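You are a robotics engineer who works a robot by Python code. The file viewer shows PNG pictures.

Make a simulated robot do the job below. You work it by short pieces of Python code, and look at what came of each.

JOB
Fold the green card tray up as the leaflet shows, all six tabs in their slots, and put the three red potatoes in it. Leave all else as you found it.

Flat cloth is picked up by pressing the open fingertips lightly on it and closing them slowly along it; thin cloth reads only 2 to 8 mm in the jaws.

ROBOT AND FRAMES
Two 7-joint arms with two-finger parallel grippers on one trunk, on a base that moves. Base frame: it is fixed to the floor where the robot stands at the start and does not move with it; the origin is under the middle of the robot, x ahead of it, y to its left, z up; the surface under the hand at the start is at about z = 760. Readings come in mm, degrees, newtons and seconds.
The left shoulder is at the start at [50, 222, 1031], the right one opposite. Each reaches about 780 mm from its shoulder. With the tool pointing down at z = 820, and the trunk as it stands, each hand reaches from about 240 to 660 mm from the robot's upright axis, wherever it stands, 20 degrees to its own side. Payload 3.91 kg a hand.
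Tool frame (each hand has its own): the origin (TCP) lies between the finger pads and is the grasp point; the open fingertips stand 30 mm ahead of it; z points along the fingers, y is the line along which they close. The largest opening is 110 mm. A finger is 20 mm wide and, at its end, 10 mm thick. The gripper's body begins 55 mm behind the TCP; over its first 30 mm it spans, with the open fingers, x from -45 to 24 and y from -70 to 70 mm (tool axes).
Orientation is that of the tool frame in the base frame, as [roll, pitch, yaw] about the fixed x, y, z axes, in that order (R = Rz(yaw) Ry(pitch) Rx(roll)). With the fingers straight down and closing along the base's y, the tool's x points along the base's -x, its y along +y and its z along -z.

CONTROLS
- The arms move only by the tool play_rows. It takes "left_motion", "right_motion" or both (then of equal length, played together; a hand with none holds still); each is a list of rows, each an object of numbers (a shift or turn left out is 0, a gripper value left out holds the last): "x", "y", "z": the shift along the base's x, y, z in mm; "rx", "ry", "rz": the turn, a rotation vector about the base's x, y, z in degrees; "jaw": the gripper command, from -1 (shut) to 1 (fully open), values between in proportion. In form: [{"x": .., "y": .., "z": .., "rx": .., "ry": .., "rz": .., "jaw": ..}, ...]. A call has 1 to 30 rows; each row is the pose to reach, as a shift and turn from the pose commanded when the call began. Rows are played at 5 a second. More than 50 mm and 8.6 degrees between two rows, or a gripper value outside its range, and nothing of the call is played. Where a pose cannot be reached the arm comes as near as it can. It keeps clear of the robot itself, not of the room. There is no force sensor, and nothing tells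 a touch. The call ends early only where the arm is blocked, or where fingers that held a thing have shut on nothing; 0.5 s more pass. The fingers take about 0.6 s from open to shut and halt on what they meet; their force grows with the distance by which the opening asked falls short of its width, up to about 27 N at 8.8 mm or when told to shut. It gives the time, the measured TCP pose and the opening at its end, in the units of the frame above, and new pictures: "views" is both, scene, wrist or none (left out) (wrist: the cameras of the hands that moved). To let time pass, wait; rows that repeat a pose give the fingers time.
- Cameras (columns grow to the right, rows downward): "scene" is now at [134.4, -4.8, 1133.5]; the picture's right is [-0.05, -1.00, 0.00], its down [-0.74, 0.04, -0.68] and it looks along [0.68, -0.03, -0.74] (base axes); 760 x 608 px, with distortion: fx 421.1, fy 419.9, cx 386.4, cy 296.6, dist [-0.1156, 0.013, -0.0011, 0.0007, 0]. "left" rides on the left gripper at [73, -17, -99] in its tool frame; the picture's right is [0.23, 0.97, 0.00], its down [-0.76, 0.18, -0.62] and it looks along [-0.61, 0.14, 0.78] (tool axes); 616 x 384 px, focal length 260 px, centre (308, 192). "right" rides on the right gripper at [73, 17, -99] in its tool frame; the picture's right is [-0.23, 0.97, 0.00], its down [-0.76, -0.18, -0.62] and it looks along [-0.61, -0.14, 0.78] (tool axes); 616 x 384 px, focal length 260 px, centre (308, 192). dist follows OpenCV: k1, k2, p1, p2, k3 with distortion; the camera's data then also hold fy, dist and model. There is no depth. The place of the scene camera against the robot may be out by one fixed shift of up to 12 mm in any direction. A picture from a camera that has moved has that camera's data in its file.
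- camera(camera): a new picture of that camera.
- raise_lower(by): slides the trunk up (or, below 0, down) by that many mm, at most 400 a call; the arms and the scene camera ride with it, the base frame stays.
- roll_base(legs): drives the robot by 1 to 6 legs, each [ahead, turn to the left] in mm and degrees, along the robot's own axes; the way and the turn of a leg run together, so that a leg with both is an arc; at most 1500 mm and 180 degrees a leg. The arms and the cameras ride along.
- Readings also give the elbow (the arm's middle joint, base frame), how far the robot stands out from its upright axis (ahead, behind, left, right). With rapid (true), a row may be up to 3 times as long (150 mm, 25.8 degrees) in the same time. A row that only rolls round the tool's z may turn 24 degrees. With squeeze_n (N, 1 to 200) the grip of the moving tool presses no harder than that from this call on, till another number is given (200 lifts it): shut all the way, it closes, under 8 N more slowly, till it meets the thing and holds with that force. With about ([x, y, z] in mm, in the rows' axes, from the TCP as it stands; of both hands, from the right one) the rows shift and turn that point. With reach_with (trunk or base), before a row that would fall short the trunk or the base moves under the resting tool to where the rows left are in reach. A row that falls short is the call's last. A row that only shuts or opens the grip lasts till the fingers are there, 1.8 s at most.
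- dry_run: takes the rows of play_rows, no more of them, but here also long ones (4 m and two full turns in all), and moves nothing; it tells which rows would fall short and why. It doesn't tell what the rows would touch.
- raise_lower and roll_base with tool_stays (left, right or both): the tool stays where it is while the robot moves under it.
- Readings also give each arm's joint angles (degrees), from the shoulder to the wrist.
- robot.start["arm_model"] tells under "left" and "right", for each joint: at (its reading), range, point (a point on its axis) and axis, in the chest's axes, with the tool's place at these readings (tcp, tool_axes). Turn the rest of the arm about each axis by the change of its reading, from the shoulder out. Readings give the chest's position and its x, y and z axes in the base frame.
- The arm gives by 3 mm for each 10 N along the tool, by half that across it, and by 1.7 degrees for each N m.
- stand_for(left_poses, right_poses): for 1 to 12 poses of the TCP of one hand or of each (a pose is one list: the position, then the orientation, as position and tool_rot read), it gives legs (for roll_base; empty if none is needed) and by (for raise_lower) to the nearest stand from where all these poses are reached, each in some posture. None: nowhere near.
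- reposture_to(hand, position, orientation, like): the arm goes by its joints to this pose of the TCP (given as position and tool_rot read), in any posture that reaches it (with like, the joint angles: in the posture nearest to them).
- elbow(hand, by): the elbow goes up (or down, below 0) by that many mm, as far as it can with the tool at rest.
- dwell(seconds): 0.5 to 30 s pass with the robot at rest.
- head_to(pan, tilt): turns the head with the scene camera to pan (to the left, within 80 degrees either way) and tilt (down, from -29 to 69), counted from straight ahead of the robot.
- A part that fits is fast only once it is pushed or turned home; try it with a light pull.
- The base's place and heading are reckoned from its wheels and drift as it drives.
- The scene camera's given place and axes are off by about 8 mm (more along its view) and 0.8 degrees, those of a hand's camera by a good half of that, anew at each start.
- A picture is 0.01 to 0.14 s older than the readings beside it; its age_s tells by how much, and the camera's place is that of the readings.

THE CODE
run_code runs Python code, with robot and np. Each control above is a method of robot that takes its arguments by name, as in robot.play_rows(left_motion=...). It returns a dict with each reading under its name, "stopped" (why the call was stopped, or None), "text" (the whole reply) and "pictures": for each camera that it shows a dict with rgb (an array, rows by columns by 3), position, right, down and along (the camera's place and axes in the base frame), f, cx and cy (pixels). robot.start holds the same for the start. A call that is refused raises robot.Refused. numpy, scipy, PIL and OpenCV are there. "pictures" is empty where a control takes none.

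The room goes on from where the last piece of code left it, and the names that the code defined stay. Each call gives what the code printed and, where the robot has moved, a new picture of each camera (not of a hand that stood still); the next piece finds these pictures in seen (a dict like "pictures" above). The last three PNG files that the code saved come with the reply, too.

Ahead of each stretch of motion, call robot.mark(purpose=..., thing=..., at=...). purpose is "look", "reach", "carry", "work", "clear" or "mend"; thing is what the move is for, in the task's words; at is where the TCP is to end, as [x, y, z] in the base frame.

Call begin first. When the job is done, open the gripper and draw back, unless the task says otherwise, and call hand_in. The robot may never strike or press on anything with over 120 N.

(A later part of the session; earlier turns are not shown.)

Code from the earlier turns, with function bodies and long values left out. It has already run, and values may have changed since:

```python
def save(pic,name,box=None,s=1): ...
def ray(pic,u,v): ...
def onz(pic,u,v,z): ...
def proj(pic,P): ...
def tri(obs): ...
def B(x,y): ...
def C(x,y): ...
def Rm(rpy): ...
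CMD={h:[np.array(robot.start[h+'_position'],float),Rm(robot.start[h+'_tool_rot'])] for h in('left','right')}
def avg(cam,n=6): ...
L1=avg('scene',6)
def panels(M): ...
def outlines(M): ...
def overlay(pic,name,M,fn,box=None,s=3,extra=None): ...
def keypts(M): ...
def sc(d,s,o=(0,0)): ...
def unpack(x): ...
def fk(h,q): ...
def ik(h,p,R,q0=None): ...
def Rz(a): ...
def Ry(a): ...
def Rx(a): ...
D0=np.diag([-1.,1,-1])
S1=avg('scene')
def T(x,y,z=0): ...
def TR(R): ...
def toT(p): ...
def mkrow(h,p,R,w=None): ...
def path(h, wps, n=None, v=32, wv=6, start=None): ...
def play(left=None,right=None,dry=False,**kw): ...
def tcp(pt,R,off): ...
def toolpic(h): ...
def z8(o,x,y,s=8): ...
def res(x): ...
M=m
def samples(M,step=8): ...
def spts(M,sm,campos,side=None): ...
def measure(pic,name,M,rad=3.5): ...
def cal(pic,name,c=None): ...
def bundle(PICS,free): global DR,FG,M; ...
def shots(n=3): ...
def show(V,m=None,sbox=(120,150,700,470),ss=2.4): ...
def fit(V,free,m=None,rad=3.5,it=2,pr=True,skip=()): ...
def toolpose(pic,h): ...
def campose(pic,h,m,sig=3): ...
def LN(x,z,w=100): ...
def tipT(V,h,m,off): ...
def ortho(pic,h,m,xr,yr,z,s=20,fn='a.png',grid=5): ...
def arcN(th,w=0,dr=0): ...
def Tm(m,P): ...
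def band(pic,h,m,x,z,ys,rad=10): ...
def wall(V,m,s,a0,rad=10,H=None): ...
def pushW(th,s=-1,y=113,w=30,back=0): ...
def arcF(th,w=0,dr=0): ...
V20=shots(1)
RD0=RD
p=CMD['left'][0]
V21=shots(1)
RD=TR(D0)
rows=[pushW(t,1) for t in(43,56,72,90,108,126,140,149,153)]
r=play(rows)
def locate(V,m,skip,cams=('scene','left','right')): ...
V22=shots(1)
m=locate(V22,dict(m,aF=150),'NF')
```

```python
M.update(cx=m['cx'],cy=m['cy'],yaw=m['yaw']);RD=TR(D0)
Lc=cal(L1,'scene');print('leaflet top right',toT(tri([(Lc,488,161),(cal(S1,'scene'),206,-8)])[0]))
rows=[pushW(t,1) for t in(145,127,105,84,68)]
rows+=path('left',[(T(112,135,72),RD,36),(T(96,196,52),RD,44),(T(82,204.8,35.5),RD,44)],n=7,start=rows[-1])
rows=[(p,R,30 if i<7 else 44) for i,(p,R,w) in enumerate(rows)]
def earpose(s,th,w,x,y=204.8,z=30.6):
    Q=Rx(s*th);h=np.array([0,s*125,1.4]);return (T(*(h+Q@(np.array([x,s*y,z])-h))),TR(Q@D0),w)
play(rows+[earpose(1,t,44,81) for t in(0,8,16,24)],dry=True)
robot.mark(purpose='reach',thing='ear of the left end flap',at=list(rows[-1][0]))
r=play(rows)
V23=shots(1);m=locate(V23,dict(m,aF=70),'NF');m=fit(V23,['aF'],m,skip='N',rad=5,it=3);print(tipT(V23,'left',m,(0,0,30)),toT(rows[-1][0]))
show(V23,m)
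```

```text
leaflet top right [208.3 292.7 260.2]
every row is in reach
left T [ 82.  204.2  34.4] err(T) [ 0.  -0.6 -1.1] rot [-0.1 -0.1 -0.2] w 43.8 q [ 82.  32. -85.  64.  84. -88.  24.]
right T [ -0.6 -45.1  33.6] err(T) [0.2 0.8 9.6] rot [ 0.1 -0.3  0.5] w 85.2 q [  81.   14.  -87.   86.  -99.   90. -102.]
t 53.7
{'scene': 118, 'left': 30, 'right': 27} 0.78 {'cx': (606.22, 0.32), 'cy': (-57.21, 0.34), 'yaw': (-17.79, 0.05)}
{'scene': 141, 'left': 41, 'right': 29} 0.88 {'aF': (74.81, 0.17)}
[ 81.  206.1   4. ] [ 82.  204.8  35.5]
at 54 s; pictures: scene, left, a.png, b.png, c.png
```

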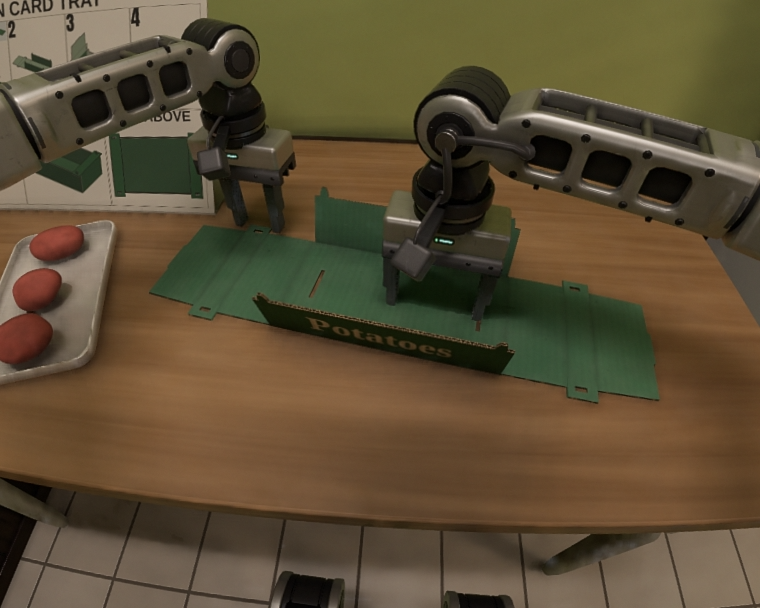

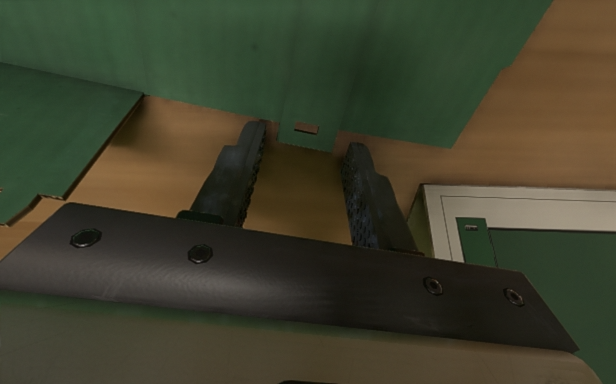

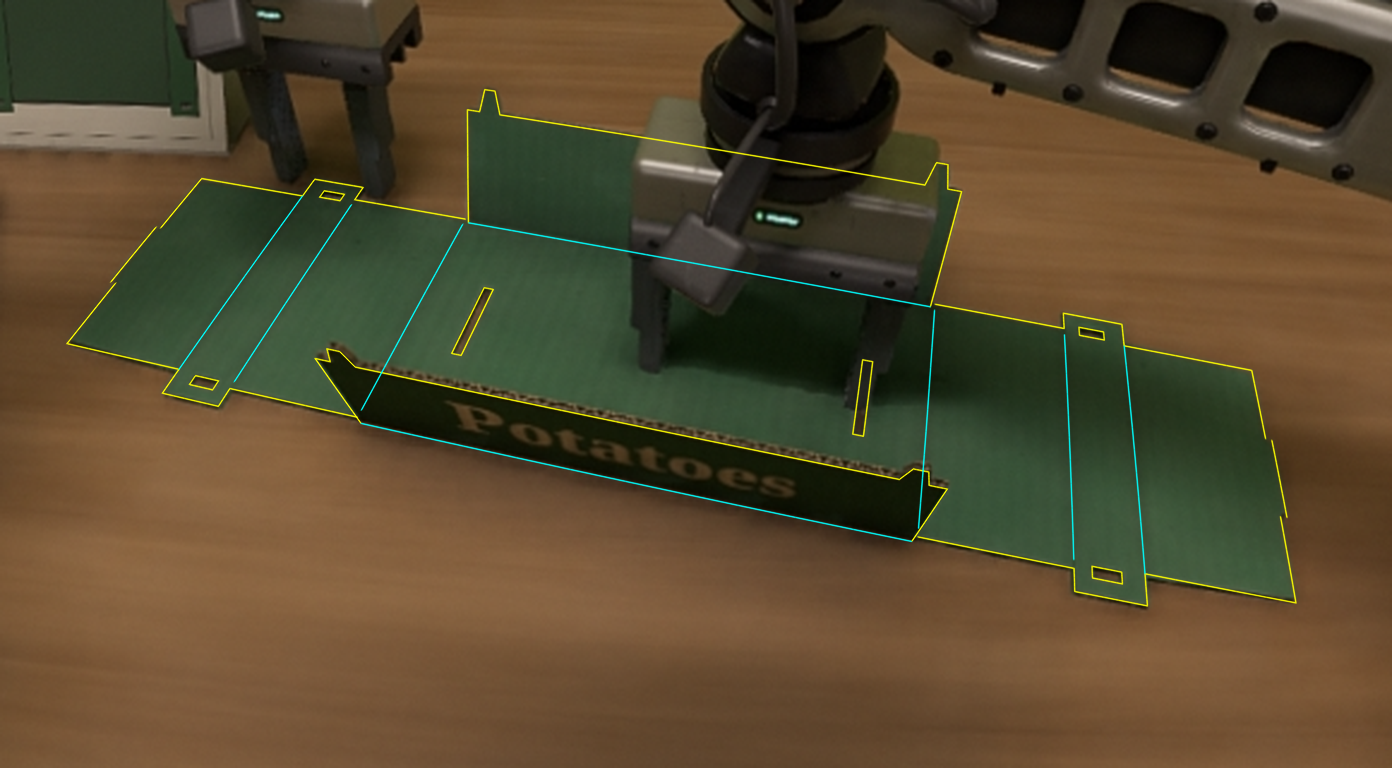

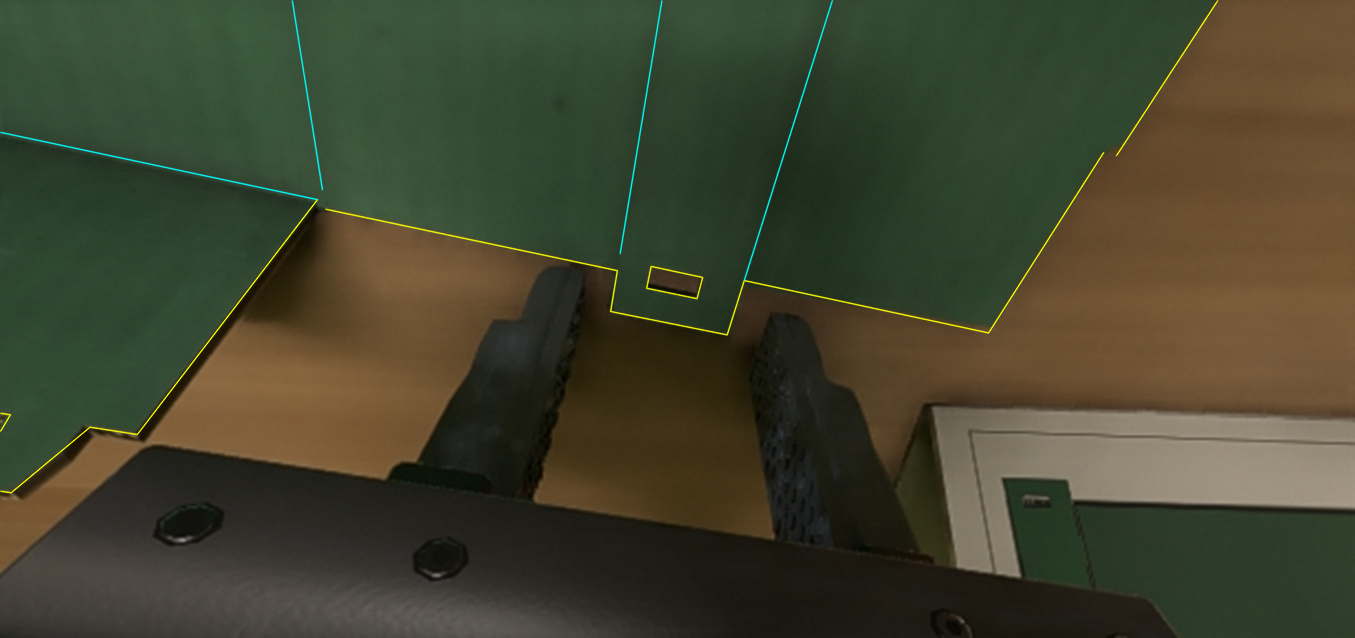

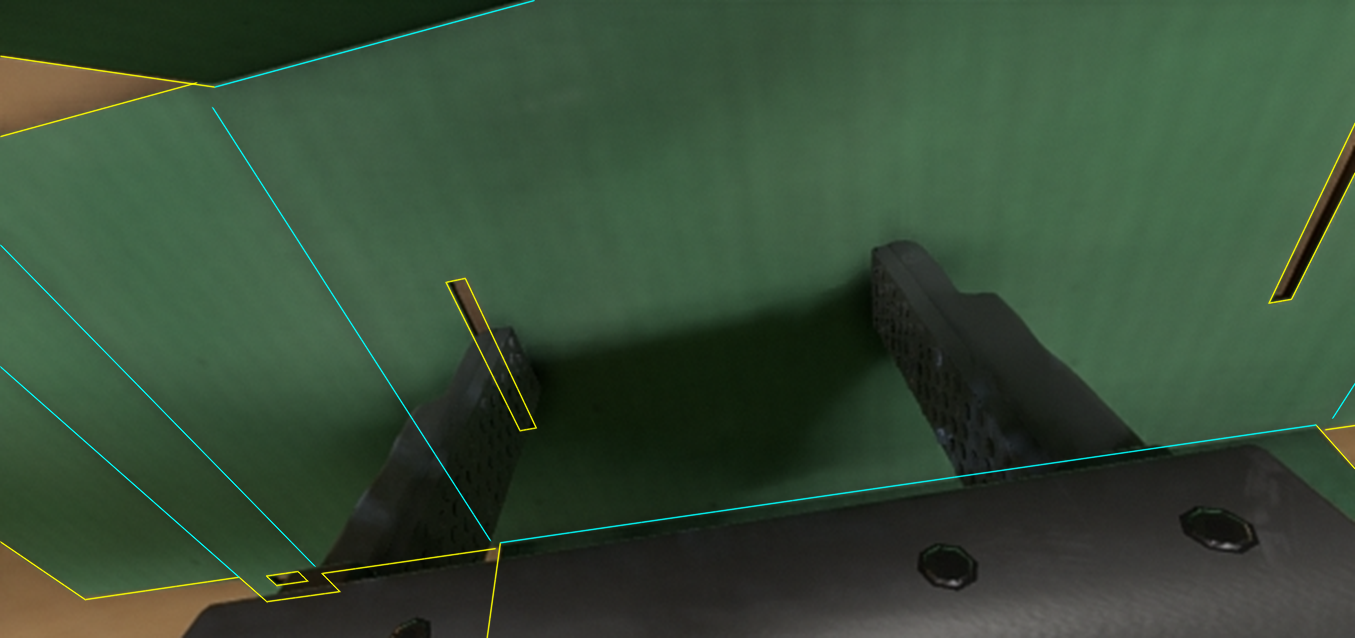

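```python
M['aF']=74.8
ep=lambda t,w,z=30.7:earpose(1,t,w,82.1,204.3,z)
rows=[ep(0,44,32.2),ep(0,44),ep(0,0)]
robot.mark(purpose='reach',thing='ear of the left end flap',at=list(rows[-1][0]))
r=play(rows,squeeze_n=15)
if r['left_width']>24:
    rows=[ep(t,0,31.1) for t in(2,6,11,16,20,23)]
    robot.mark(purpose='work',thing='left end wall of the green card tray',at=list(rows[-1][0]))
    r=play(rows)
SK=('N','F','L1','L2','L3')
V24=shots(1);m=locate(V24,dict(m,aL1=22),SK,('scene','right'));m=fit(V24,['aL1','aL2','aL3'],m,skip=('N','F'),rad=5,it=3)
show(V24,m,(100,100,700,440),2.3)
```

```text
left T [ 81.5 204.6  31.8] err(T) [-0.6  0.3  1.1] rot [-0.  -0.4 -0.2] w 29.5 q [ 82.  32. -85.  64.  83. -88.  24.]
right T [ -0.5 -45.2  33.6] err(T) [0.2 0.7 9.6] rot [ 0.  -0.3  0.5] w 85.2 q [  81.   14.  -87.   86.  -99.   90. -102.]
t 55.2
left T [ 81.5 186.6  61.3] err(T) [-0.6  0.2  1.6] rot [ 0.6 -0.2 -0. ] w 29.4 q [ 89.  22. -95.  66.  72. -98.  36.]
right T [ -0.6 -45.1  33.6] err(T) [0.2 0.8 9.6] rot [ 0.  -0.3  0.5] w 85.2 q [  81.   14.  -87.   86.  -99.   90. -102.]
t 56.8
{'scene': 64, 'right': 28} 0.75 {'cx': (607.19, 0.43), 'cy': (-56.62, 0.44), 'yaw': (-17.8, 0.07)}
{'scene': 105, 'left': 21, 'right': 28} 0.79 {'aL1': (22.03, 0.36), 'aL2': (2.86, 1.09), 'aL3': (-1.29, 1.19)}
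at 57 s; pictures: scene, left, a.png, b.png, c.png
```

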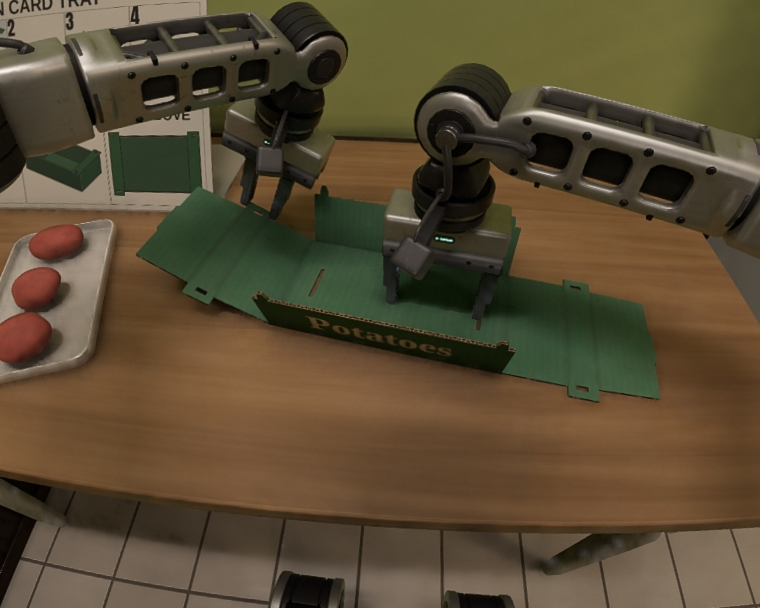

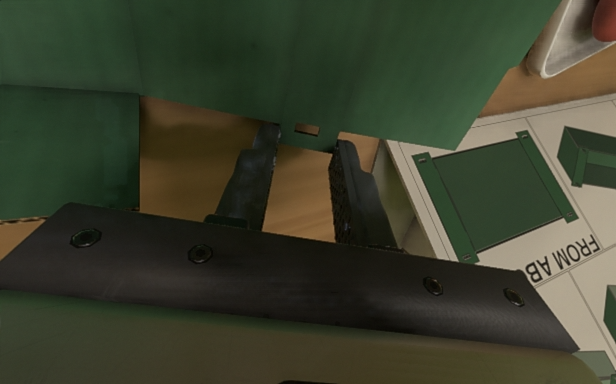

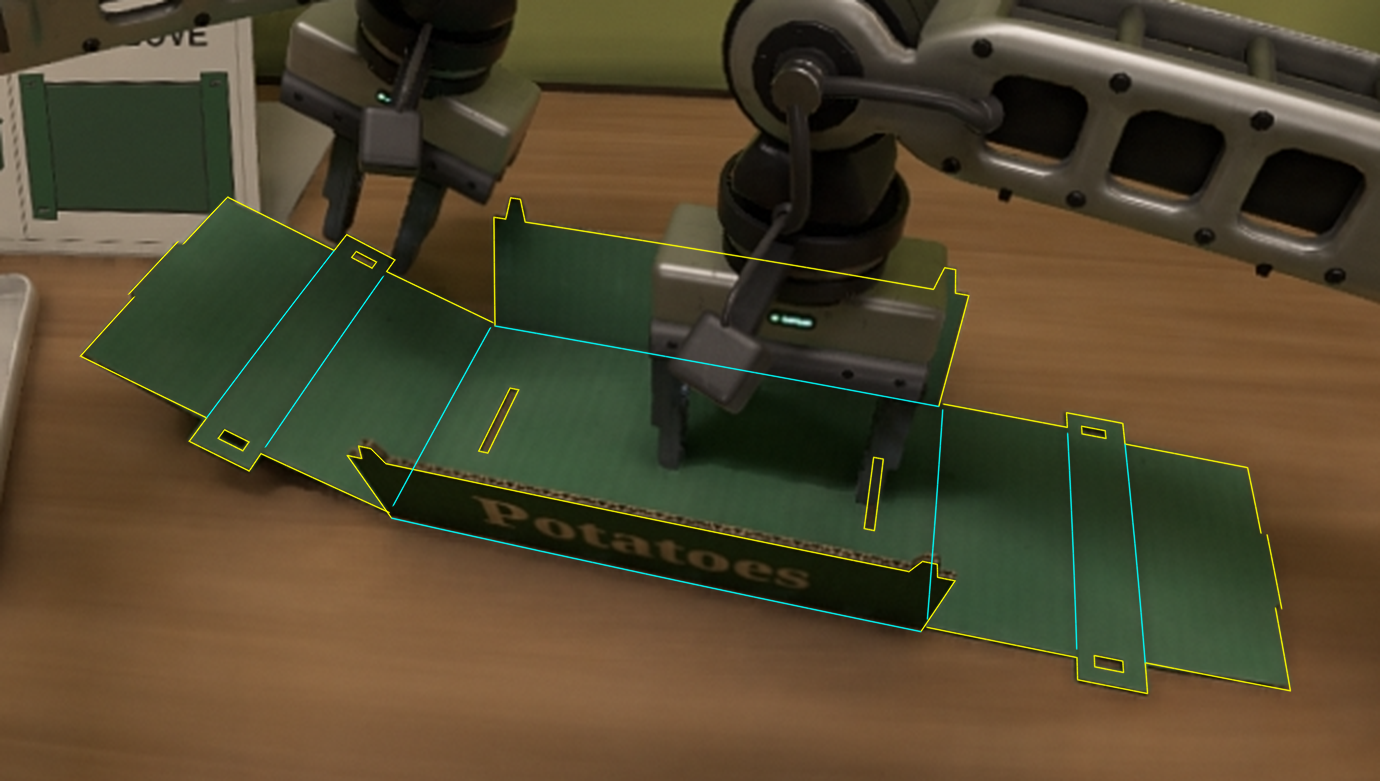

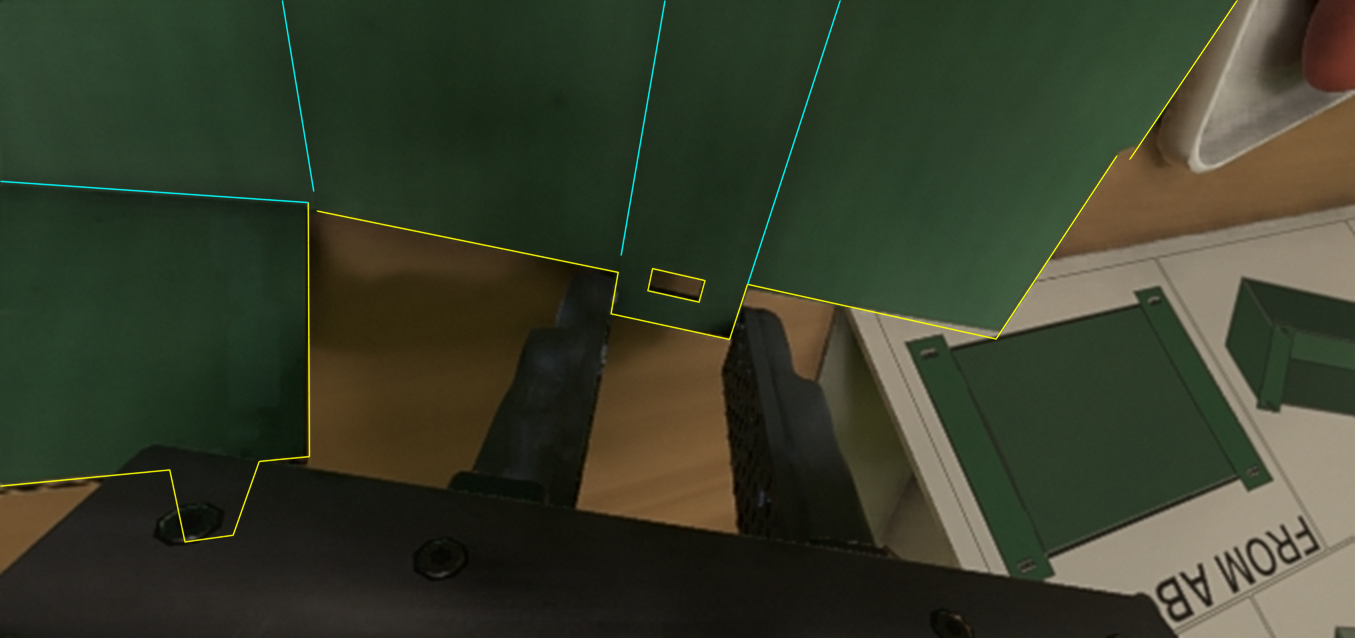

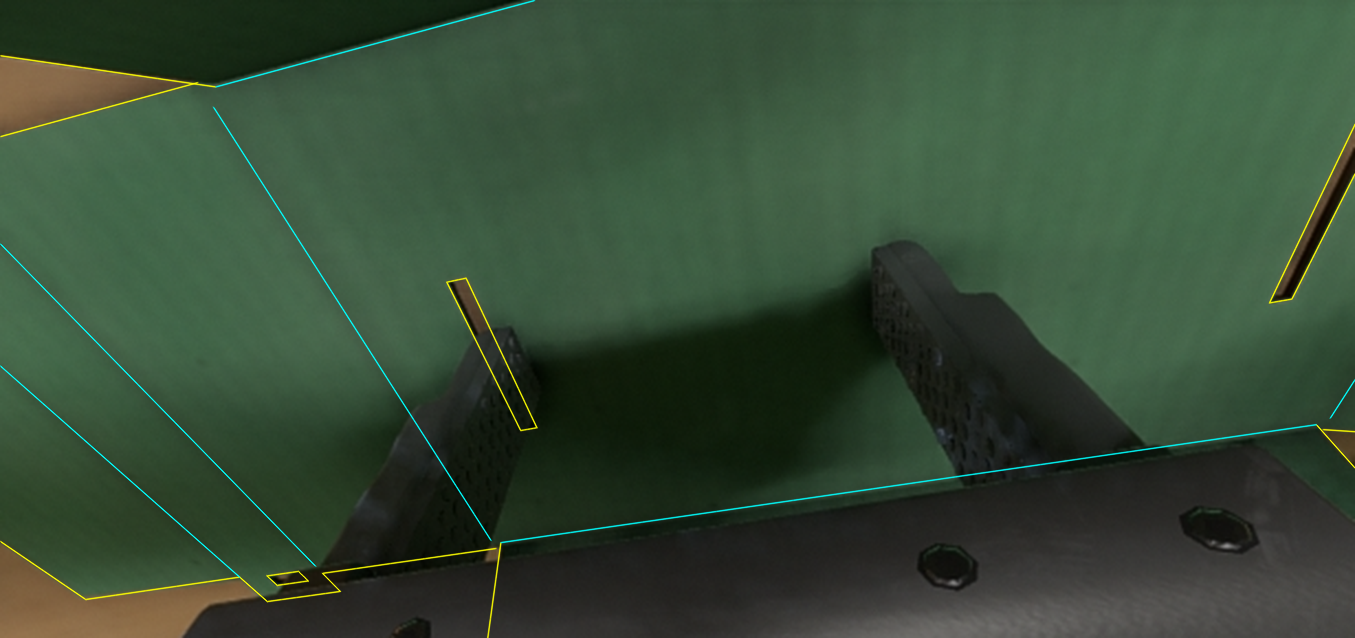

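```python
M.update(cx=606.7,cy=-57.0,yaw=-17.8);RD=TR(D0);RT=TR(Rz(-90)@D0)
r0=ep(23,44,33)
pl_=[r0]+path('left',[(T(72,178,105),TR(Rx(17)@Rz(-12)@D0),44),(T(20,125,112),TR(Rx(5)@Rz(-55)@D0),60),(T(0,82,80),TR(Rz(-86)@D0),82),(T(0,80,40),RT,82)],n=18,start=r0)+[(T(0,80,33),RT,82),(T(0,80,27),RT,82)]
pl_=[(p,R,44 if i<11 else 82) for i,(p,R,w) in enumerate(pl_)]
c=tuple(CMD['right'])
pr_=[c,c,c]+path('right',[(T(0,-50,55),RD,85),(T(20,-170,58),RD,44),(T(72,-204,46),RD,44),(T(82,-204.8,35.5),RD,44)],n=14)
pr_=[(p,R,85 if i<6 else 44) for i,(p,R,w) in enumerate(pr_)]
def tips(pose):
    p,R,w=pose;return toT(p+R@[0,-w/2-5,30]),toT(p+R@[0,w/2+5,30])
for i,q in enumerate(pl_): print(tips(q),toT(pr_[min(i,len(pr_)-1)][0]))
play(pl_,pr_+[pr_[-1]]*4+[earpose(-1,t,44,81) for t in(0,8,16,24)],dry=True)
```

```text
(array([ 82.1, 172.5,  23.3]), array([ 82.1, 222.2,  44.4])) [ -0.6 -46.   24. ]
(array([ 78.5, 169.9,  37.5]), array([ 81.3, 220.2,  57.2])) [ -0.6 -46.   24. ]
(array([ 74. , 166.7,  54. ]), array([ 80. , 217.3,  71.9])) [ -0.6 -46.   24. ]
(array([ 68.4, 162.9,  66.9]), array([ 78.3, 213.5,  82.9])) [ -0.5 -46.5  37.3]
(array([ 61.6, 158.3,  70.2]), array([ 75.8, 208.4,  84.4])) [ -0.2 -48.5  51.5]
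(array([ 53. , 152.6,  72.6]), array([ 72. , 201.6,  84.9])) [  0.3 -52.2  55.4]
(array([ 43.1, 145.7,  74.8]), array([ 67.1, 193. ,  85. ])) [  1.6 -62.6  56.2]
(array([ 32.2, 138.1,  76.8]), array([ 61.3, 182.8,  84.9])) [  3.8 -80.5  56.9]
(array([ 21. , 130.1,  78.5]), array([ 55.1, 171.5,  84.6])) [   7.  -104.    57.5]
(array([ 10.4, 122.2,  79.7]), array([ 49. , 159.6,  84.2])) [  11.  -129.8   57.8]
(array([  1.1, 114.9,  80.6]), array([ 43.9, 147.7,  83.7])) [  15.7 -153.9   58. ]
(array([-22.8,  98.3,  79.7]), array([ 56. , 145.6,  83.4])) [  21.  -172.5   58. ]
(array([-30.9,  92.2,  77.3]), array([ 53.1, 129.8,  79.7])) [  33.4 -186.3   56.4]
(array([-37.5,  86.4,  72.4]), array([ 50.2, 114.1,  73.9])) [  50.1 -196.3   53. ]
(array([-42.2,  81.9,  65.7]), array([ 47.8, 100.6,  66.5])) [  65.  -202.1   48.8]
(array([-44.9,  79.3,  57.8]), array([46.3, 90.8, 58.2])) [  74.9 -204.5   43.9]
(array([-45.9,  78.8,  49.4]), array([45.9, 85. , 49.4])) [  82.  -204.8   35.5]
(array([-46. ,  79.3,  31.2]), array([45.9, 81.8, 31.1])) [  82.  -204.8   35.5]
(array([-46.,  80.,  10.]), array([46., 80., 10.])) [  82.  -204.8   35.5]
(array([-46.,  80.,   3.]), array([46., 80.,  3.])) [  82.  -204.8   35.5]
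(array([-46.,  80.,  -3.]), array([46., 80., -3.])) [  82.  -204.8   35.5]
every row is in reach
at 57 s; pictures: scene
```

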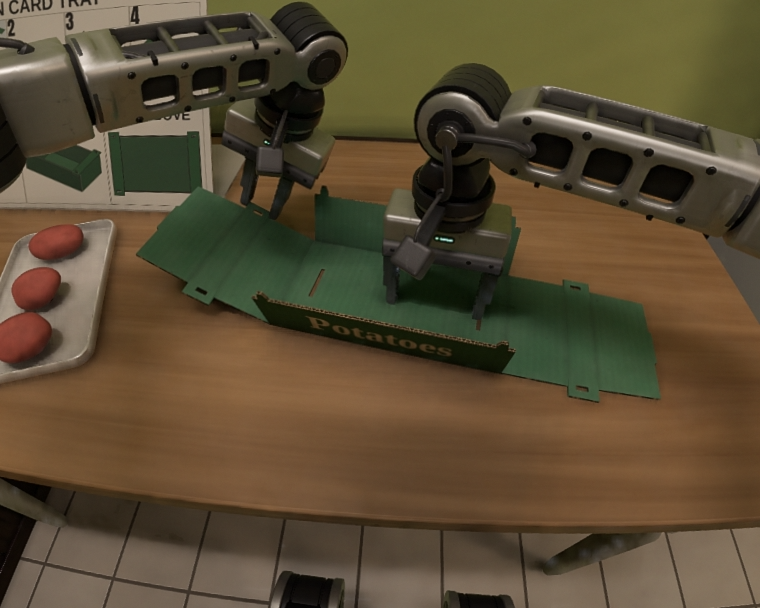

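```python
pl_=[r0]+path('left',[(T(68,182,76),TR(Rx(17)@Rz(-12)@D0),44),(T(15,130,72),TR(Rx(5)@Rz(-55)@D0),60),(T(0,85,52),TR(Rz(-86)@D0),82),(T(0,80,39),RT,82)],n=17,start=r0)+[(T(0,80,33),RT,82),(T(0,80,27),RT,82)]
pl_=[(p,R,44 if i<12 else 82) for i,(p,R,w) in enumerate(pl_)]
robot.mark(purpose='reach',thing='ear of the right end flap',at=list(pr_[-1][0]))
r=play(pl_,pr_,squeeze_n=200)
V25=shots(1);m=locate(V25,dict(m,aL1=10,aL2=0,aL3=0),SK);m=fit(V25,['aL1'],m,skip=('N','F'),rad=6,it=3);print(tipT(V25,'right',m,(0,0,30)))
show(V25,m,(100,100,700,440),2.3)
```

```text
left T [-0.2 80.  32.7] err(T) [-0.2 -0.   5.7] rot [-0.  -0.  -0.1] w 82.4 q [ 84.  31. -90.  92.  84. -87. -36.]
right T [  80.6 -206.    35.9] err(T) [-1.4 -1.2  0.4] rot [-0.   0.  -0.1] w 44.0 q [  81.   36.  -85.   83.  -97.   89. -124.]
t 61.0
{'scene': 66, 'left': 10, 'right': 31} 0.66 {'cx': (606.34, 0.35), 'cy': (-57.0, 0.34), 'yaw': (-17.67, 0.07)}
{'scene': 107, 'left': 16, 'right': 32} 0.74 {'aL1': (3.55, 0.17)}
[  81.8 -203.9    5.5]
at 61 s; pictures: scene, right, left, a.png, b.png, c.png
```

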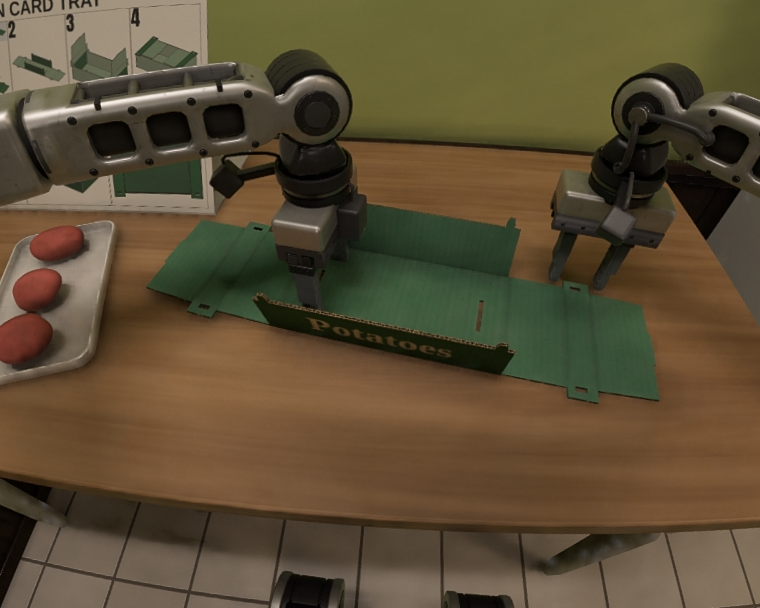

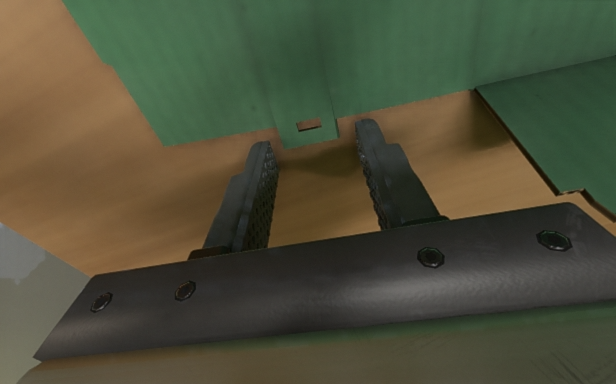

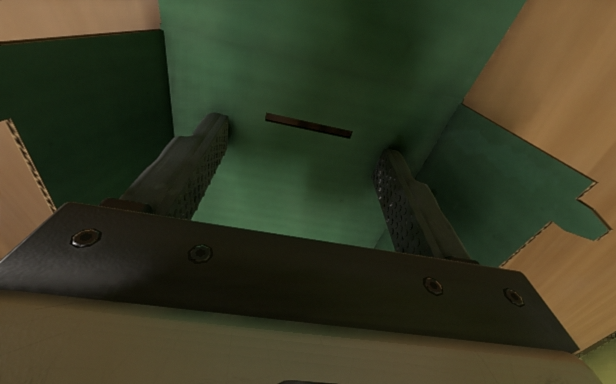

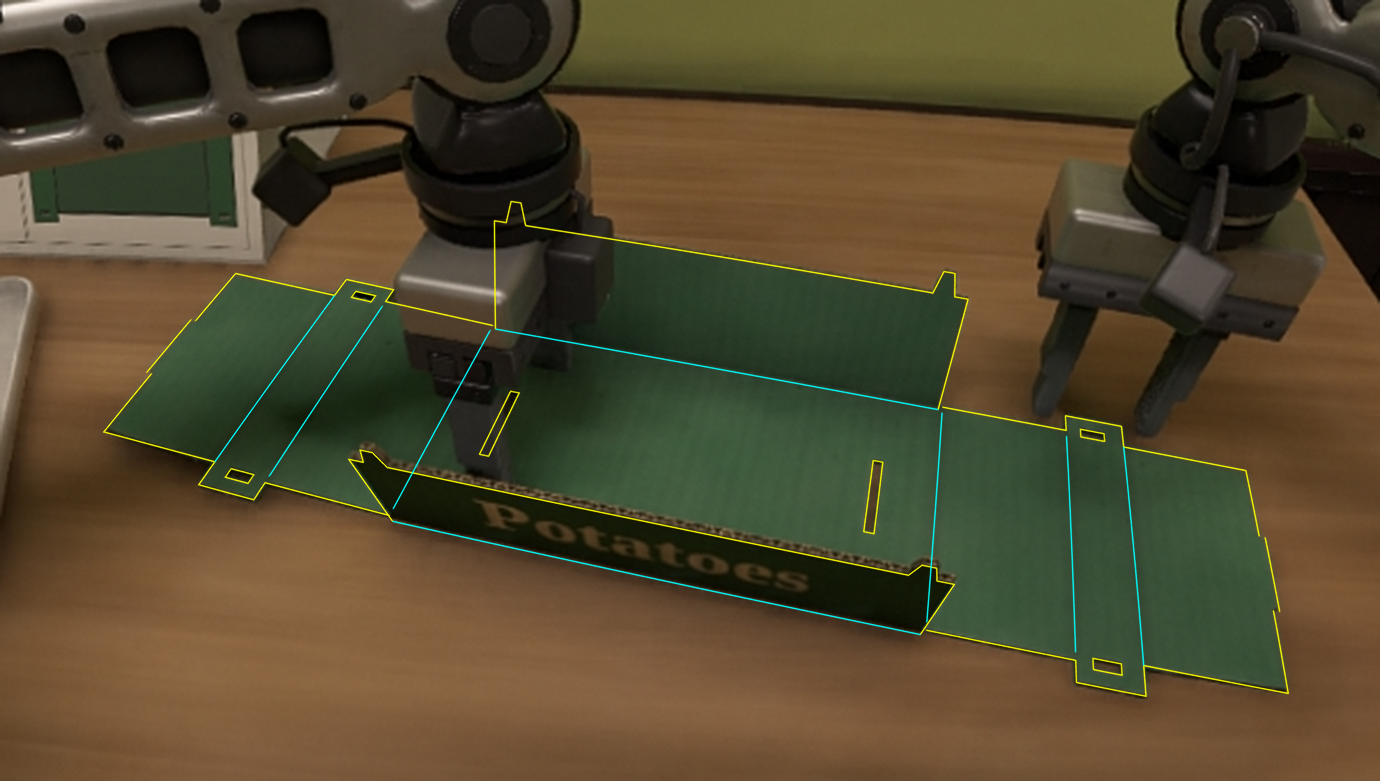

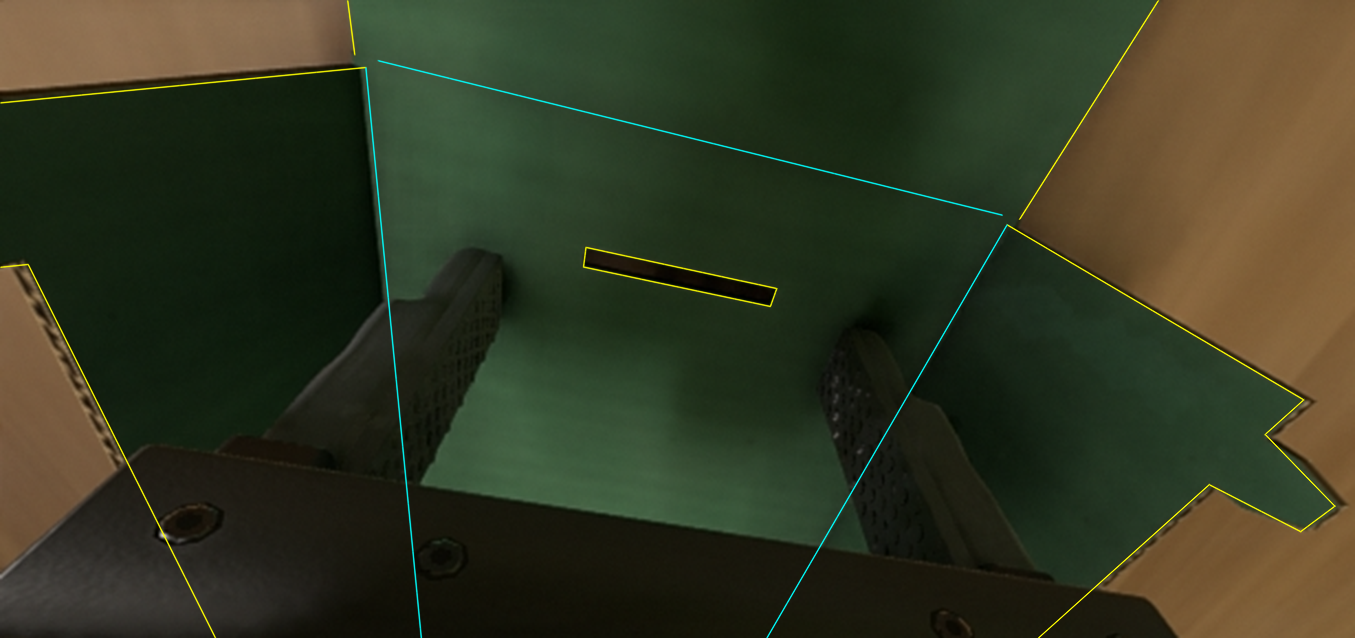

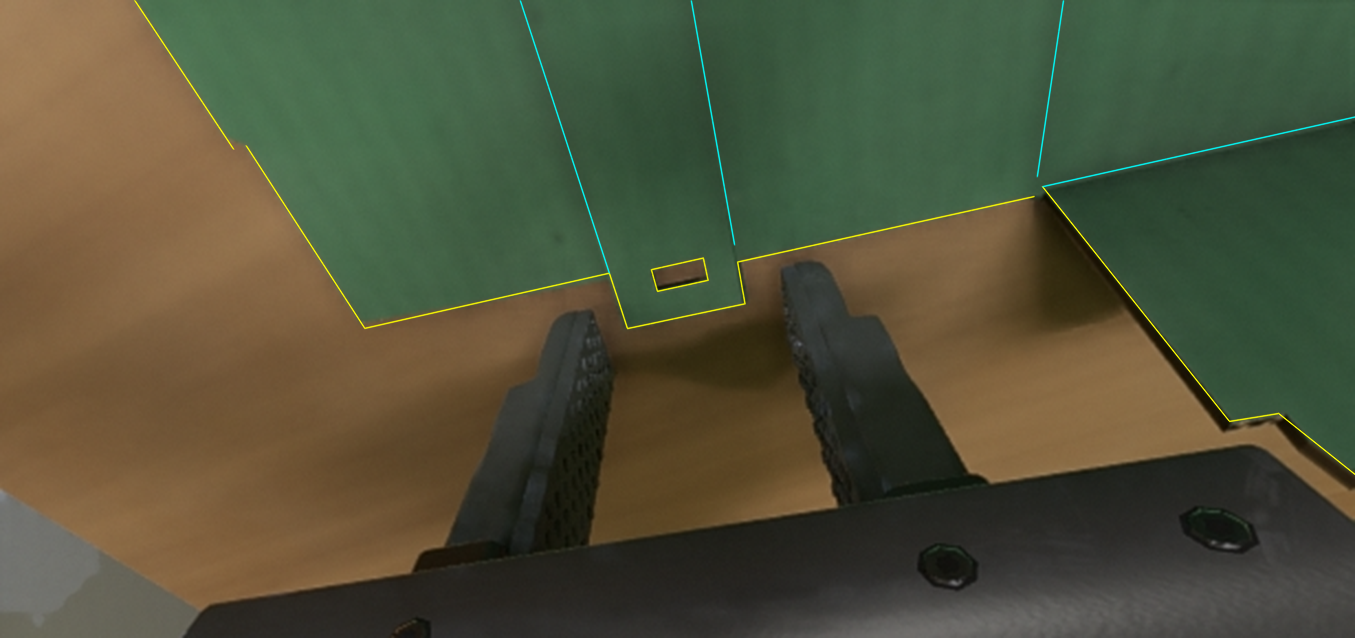

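```python
mL=fit({'scene':V25['scene']},['aL1','aL2','aL3'],m,skip=('N','F'),it=2);Pn=panels(mL);print('left edge',toT(Pn['L3'][0]+Pn['L3'][2]*67.6))
ep=lambda t,w,z=29.4:earpose(-1,t,w,81.3,205.8,z)
play(None,[ep(t,44) for t in(0,10,20,28,35)],dry=True)
rows=[ep(0,44,31.5),ep(0,44),ep(0,0)]
robot.mark(purpose='reach',thing='ear of the right end flap',at=list(rows[-1][0]))
r=play(None,rows,squeeze_n=15)
if r['right_width']>24:
    rows=[ep(t,0,29.8) for t in(2,6,12,19,26,31,34)]
    robot.mark(purpose='work',thing='right end wall of the green card tray',at=list(rows[-1][0]))
    r=play(None,rows)
SKR=('N','F','R1','R2','R3')
V26=shots(1);m=locate(V26,dict(mL,aR1=33),SKR,('scene','left'));m=fit(V26,['aR1','aR2','aR3'],m,skip=('N','F'),rad=5,it=3)
show(V26,m,(100,100,700,440),2.3)
```

```text
{'scene': 111} 0.59 {'aL1': (3.62, 0.53), 'aL2': (1.13, 1.43), 'aL3': (-2.08, 1.3)}
left edge [ -1.  287.5   9.7]
every row is in reach
left T [-0.1 80.  32.7] err(T) [-0.1  0.   5.7] rot [ 0.1 -0.  -0.1] w 82.4 q [ 84.  31. -90.  92.  84. -87. -36.]
right T [  80.5 -207.1   30.6] err(T) [-0.8 -1.3  1.2] rot [-0.1 -0.1 -0.1] w 29.6 q [  81.   36.  -85.   84.  -98.   89. -124.]
t 62.6
left T [ 0.  80.  32.6] err(T) [0.  0.  5.6] rot [ 0.1 -0.  -0.1] w 82.4 q [ 84.  31. -90.  92.  84. -87. -36.]
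right T [  81.9 -177.7   69.6] err(T) [ 0.6 -1.6 -0.5] rot [-0.2  0.  -0.3] w 29.5 q [  95.   11. -107.   67.  -96.  108. -119.]
t 64.4
code13:25: RuntimeWarning: invalid value encountered in scalar divide
  if (ci[1]-ci[0])/(ci[1]+ci[0])<.14: continue
{'scene': 55, 'left': 16} 0.56 {'cx': (606.29, 0.46), 'cy': (-56.97, 0.45), 'yaw': (-17.72, 0.1)}
{'scene': 109, 'left': 16, 'right': 17} 0.76 {'aR1': (33.56, 0.33), 'aR2': (-0.47, 1.04), 'aR3': (-0.53, 1.19)}
at 64 s; pictures: scene, right, a.png, b.png, c.png
```

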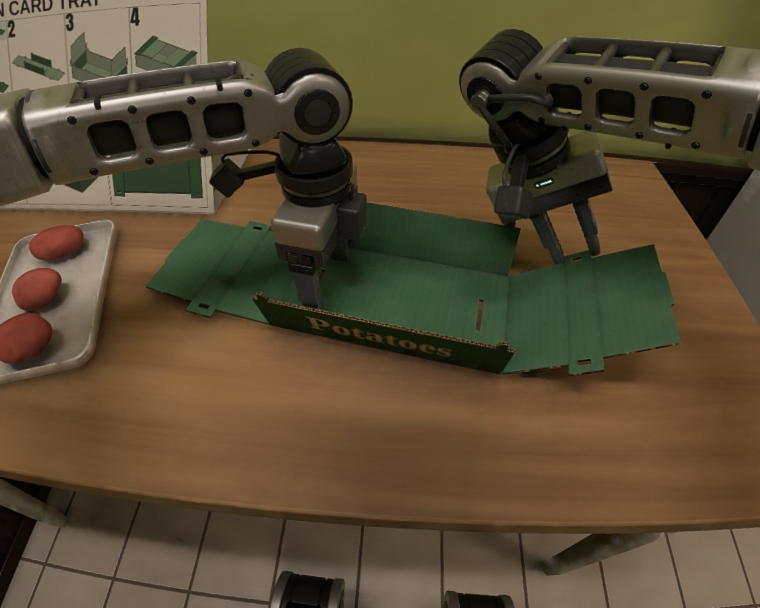

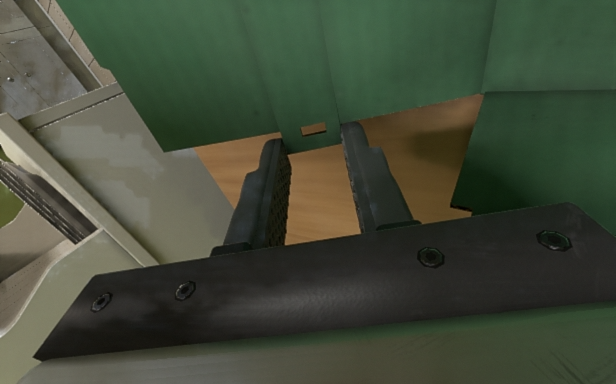

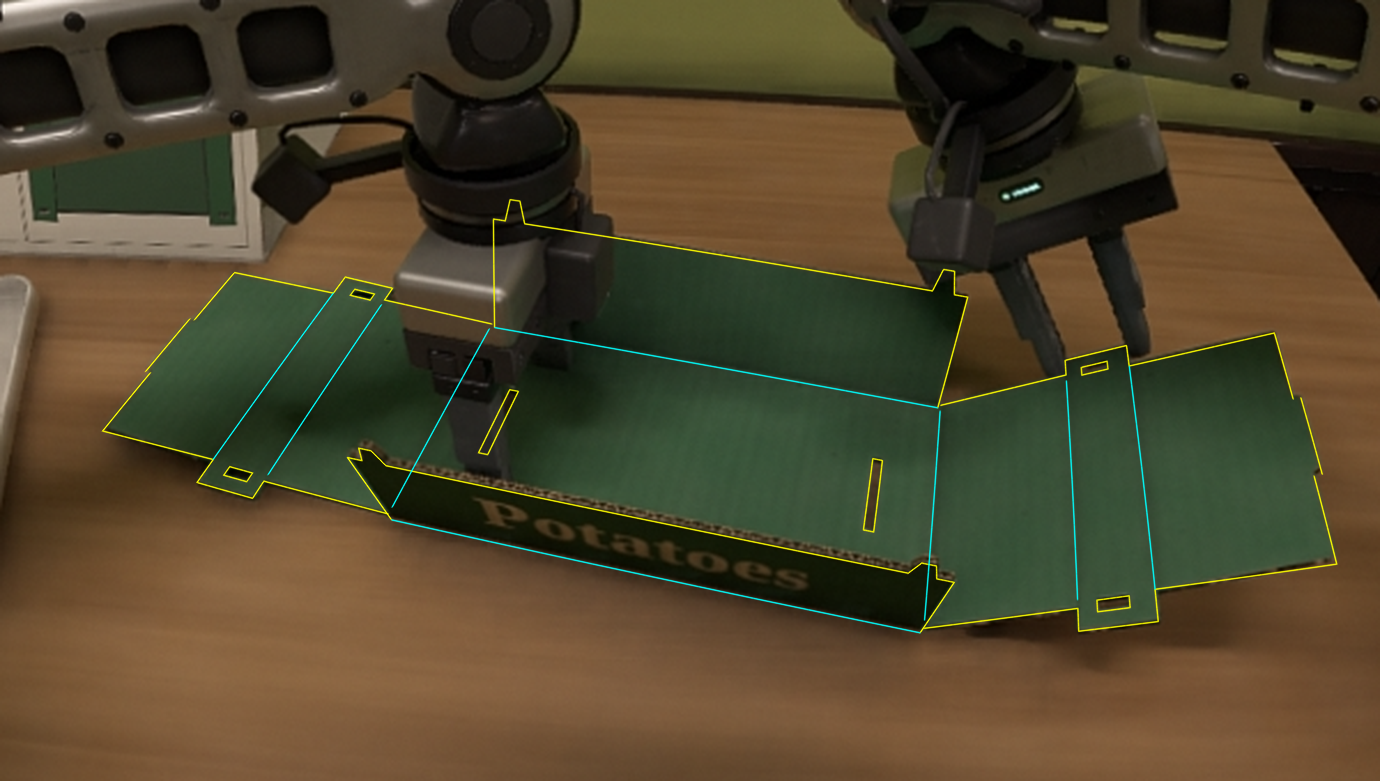

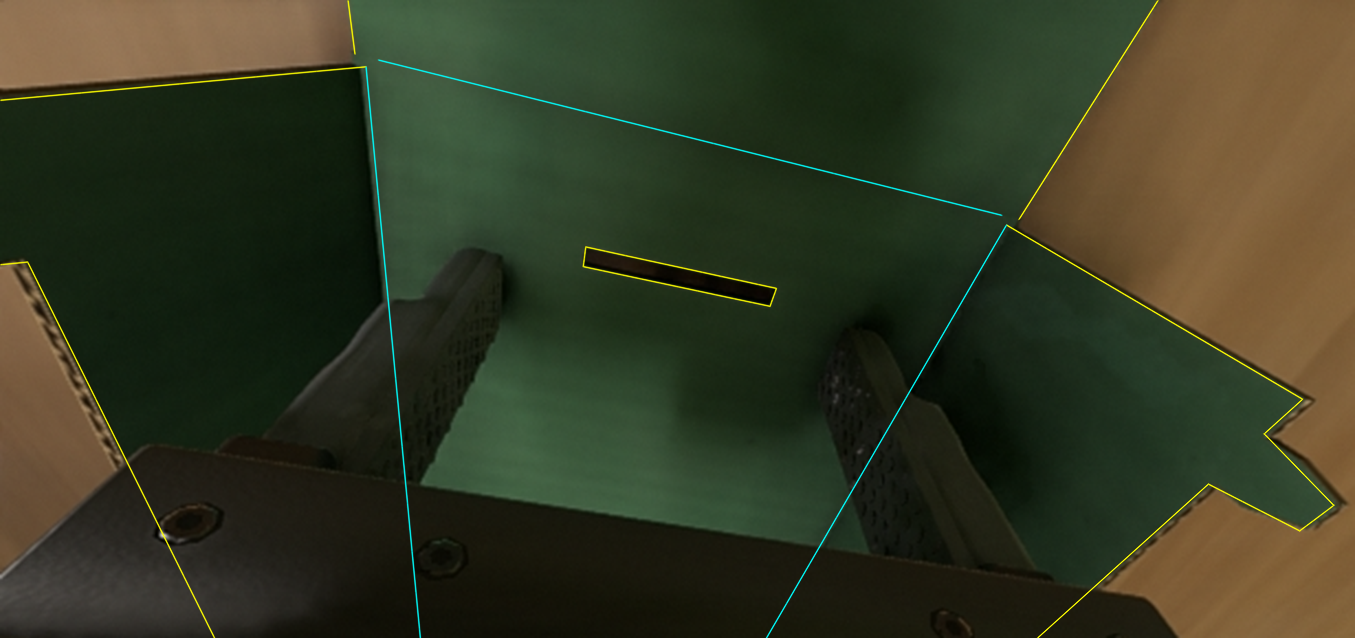

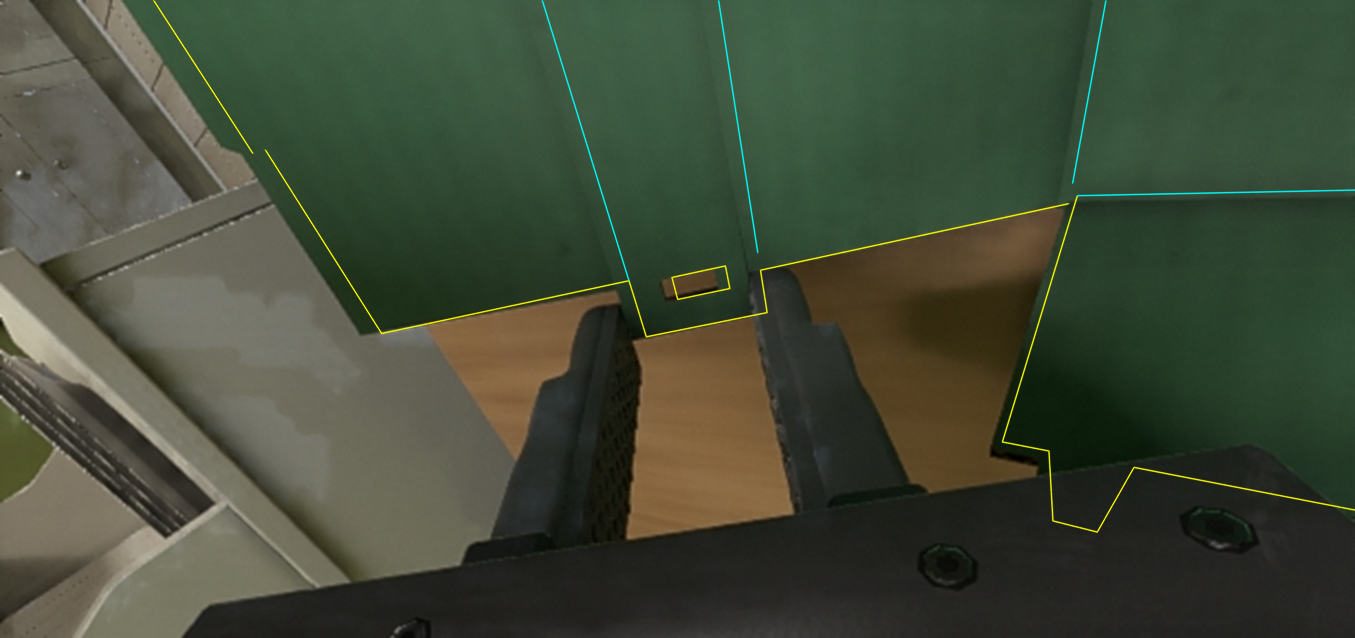

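```python
from scipy.optimize import fsolve
def chain(a):
    ph=np.radians(np.cumsum(a));d=np.c_[-np.cos(ph),np.sin(ph)];n=np.c_[np.sin(ph),np.cos(ph)]
    H=np.array([[0,0],d[0]*65.6,d[0]*65.6+d[1]*30]);return H,d,n
def equil(a1,s=None,beta=0):
    def pt(a):
        H,d,n=chain(a)
        if s is None: return H,H[2]+d[2]*67.3-1.45*n[2],np.array([np.cos(np.radians(beta)),np.sin(np.radians(beta))])
        return H,H[2]+d[2]*s-1.45*n[2],n[2]
    def f(x):
        H,P,F=pt([a1,*x]);Mo=(P[1]-H[:,1])*F[0]-(P[0]-H[:,0])*F[1];return [x[0]-a1*Mo[1]/Mo[0],x[1]-1.07*a1*Mo[2]/Mo[0]]
    x=fsolve(f,[a1*.5,a1*.2]);return np.r_[a1,x],pt([a1,*x])[1]
for a1 in(3,6,10,15,20,25,30,35,40,45): a,P=equil(a1);print('edge',a,a.sum().round(),P)
for a1,s in((45,45),(52,35),(60,25),(68,15),(76,8),(84,4),(90,4)): a,P=equil(a1,s);print(s,a,a.sum().round(),P)
def sidepose(s,u,z,w=30,beta=0,x=0):
    # inner tip corner of the fingers at (u inward of floor crease, z above table)
    R=TR(Rx(-s*beta)@Rz(-90)@D0);return (tcp(T(x,s*(125-u),z),R,(-10*s,0,30)),R,w)
rows=[ep(29,0,29.8),ep(22,0,29.8),ep(17,44,32)]
rows+=path('right',[(T(72,-225,80),TR(Rx(-8)@Rz(-18)@D0),44),(T(25,-295,76),TR(Rx(2)@Rz(-65)@D0),30),sidepose(-1,-174,30,beta=7),sidepose(-1,-168,7,beta=8)],n=16,start=rows[-1])
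rows=[(p,R,w if i<10 else 30) for i,(p,R,w) in enumerate(rows)];rows=[(p,R,44 if 3<=i<10 else w) for i,(p,R,w) in enumerate(rows)]
for q in rows: print(tips(q))
play(None,rows,dry=True)
```

```text
edge [3.  2.2 1.7] 7.0 [-162.4   12.7]
edge [6.  4.5 3.5] 14.0 [-160.4   27.2]
edge [10.   7.5  5.9] 23.0 [-155.5   45.9]
edge [15.  11.2  8.9] 35.0 [-146.1   67.8]
edge [20.  14.9 11.7] 47.0 [-133.6   87.5]
edge [25.  18.4 14.4] 58.0 [-118.4  104.5]
edge [30.  21.7 16.8] 69.0 [-101.4  118.4]
edge [35.  24.8 19. ] 79.0 [-83.2 129.3]
edge [40.  27.7 21. ] 89.0 [-64.6 137.2]
edge [45.  30.3 22.6] 98.0 [-46.1 142.3]
45 [45.  27.8 18.2] 91.0 [-56.  120.1]
35 [52.  31.1 18.4] 101.0 [-38.5 116.1]
25 [60.  33.8 16.8] 111.0 [-23.3 110.6]
15 [68.  33.4 12.1] 113.0 [-14.  104.6]
8 [76.  32.6  7.4] 116.0 [-4.1 99.9]
4 [84.  33.1  4.2] 121.0 [ 7.6 96.1]
4 [90.  74.3  9.5] 174.0 [32.7 75.6]
(array([  81.3, -200.8,   41.6]), array([  81.3, -192.1,   36.7]))
(array([  81.3, -205.2,   32.1]), array([  81.3, -195.9,   28.3]))
(array([  81.3, -227.9,   33.5]), array([  81.3, -176.3,   17.7]))
(array([  78.4, -233.2,   38.9]), array([  81.6, -181.2,   24.9]))
(array([  74.7, -239.5,   45.4]), array([  81.7, -187.3,   33.7]))
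(array([  69.9, -246.7,   51.5]), array([  81.4, -194.7,   42.1]))
(array([  63.8, -254.4,   53.9]), array([  80.4, -203.5,   46.7]))
(array([  56.1, -263. ,   52.8]), array([  78.2, -214.1,   47.4]))
(array([  47. , -272.5,   51.6]), array([  74.9, -226.4,   47.9]))
(array([  36.8, -282.1,   50.3]), array([  70.5, -239.9,   48.1]))
(array([  31.1, -286.2,   48.8]), array([  60. , -258.5,   48.2]))
(array([  21.1, -294.3,   47.6]), array([  53.4, -270.7,   47.7]))
(array([  11.5, -300.3,   46.3]), array([  46.6, -281.1,   46.9]))
(array([   2.5, -303.9,   45.1]), array([  39.8, -289.3,   45.7]))
(array([  -7.1, -306.5,   42.8]), array([  31.9, -297.6,   43.2]))
(array([ -14.7, -308.2,   39.1]), array([  25.1, -304.3,   39.2]))
(array([ -19. , -308.9,   34. ]), array([  21. , -308.1,   33.9]))
(array([ -20. , -308.7,   27.1]), array([  20. , -308.7,   27.1]))
(array([ -20. , -302.9,    5.6]), array([  20. , -302.9,    5.6]))
every row is in reach
at 64 s; pictures: scene
```

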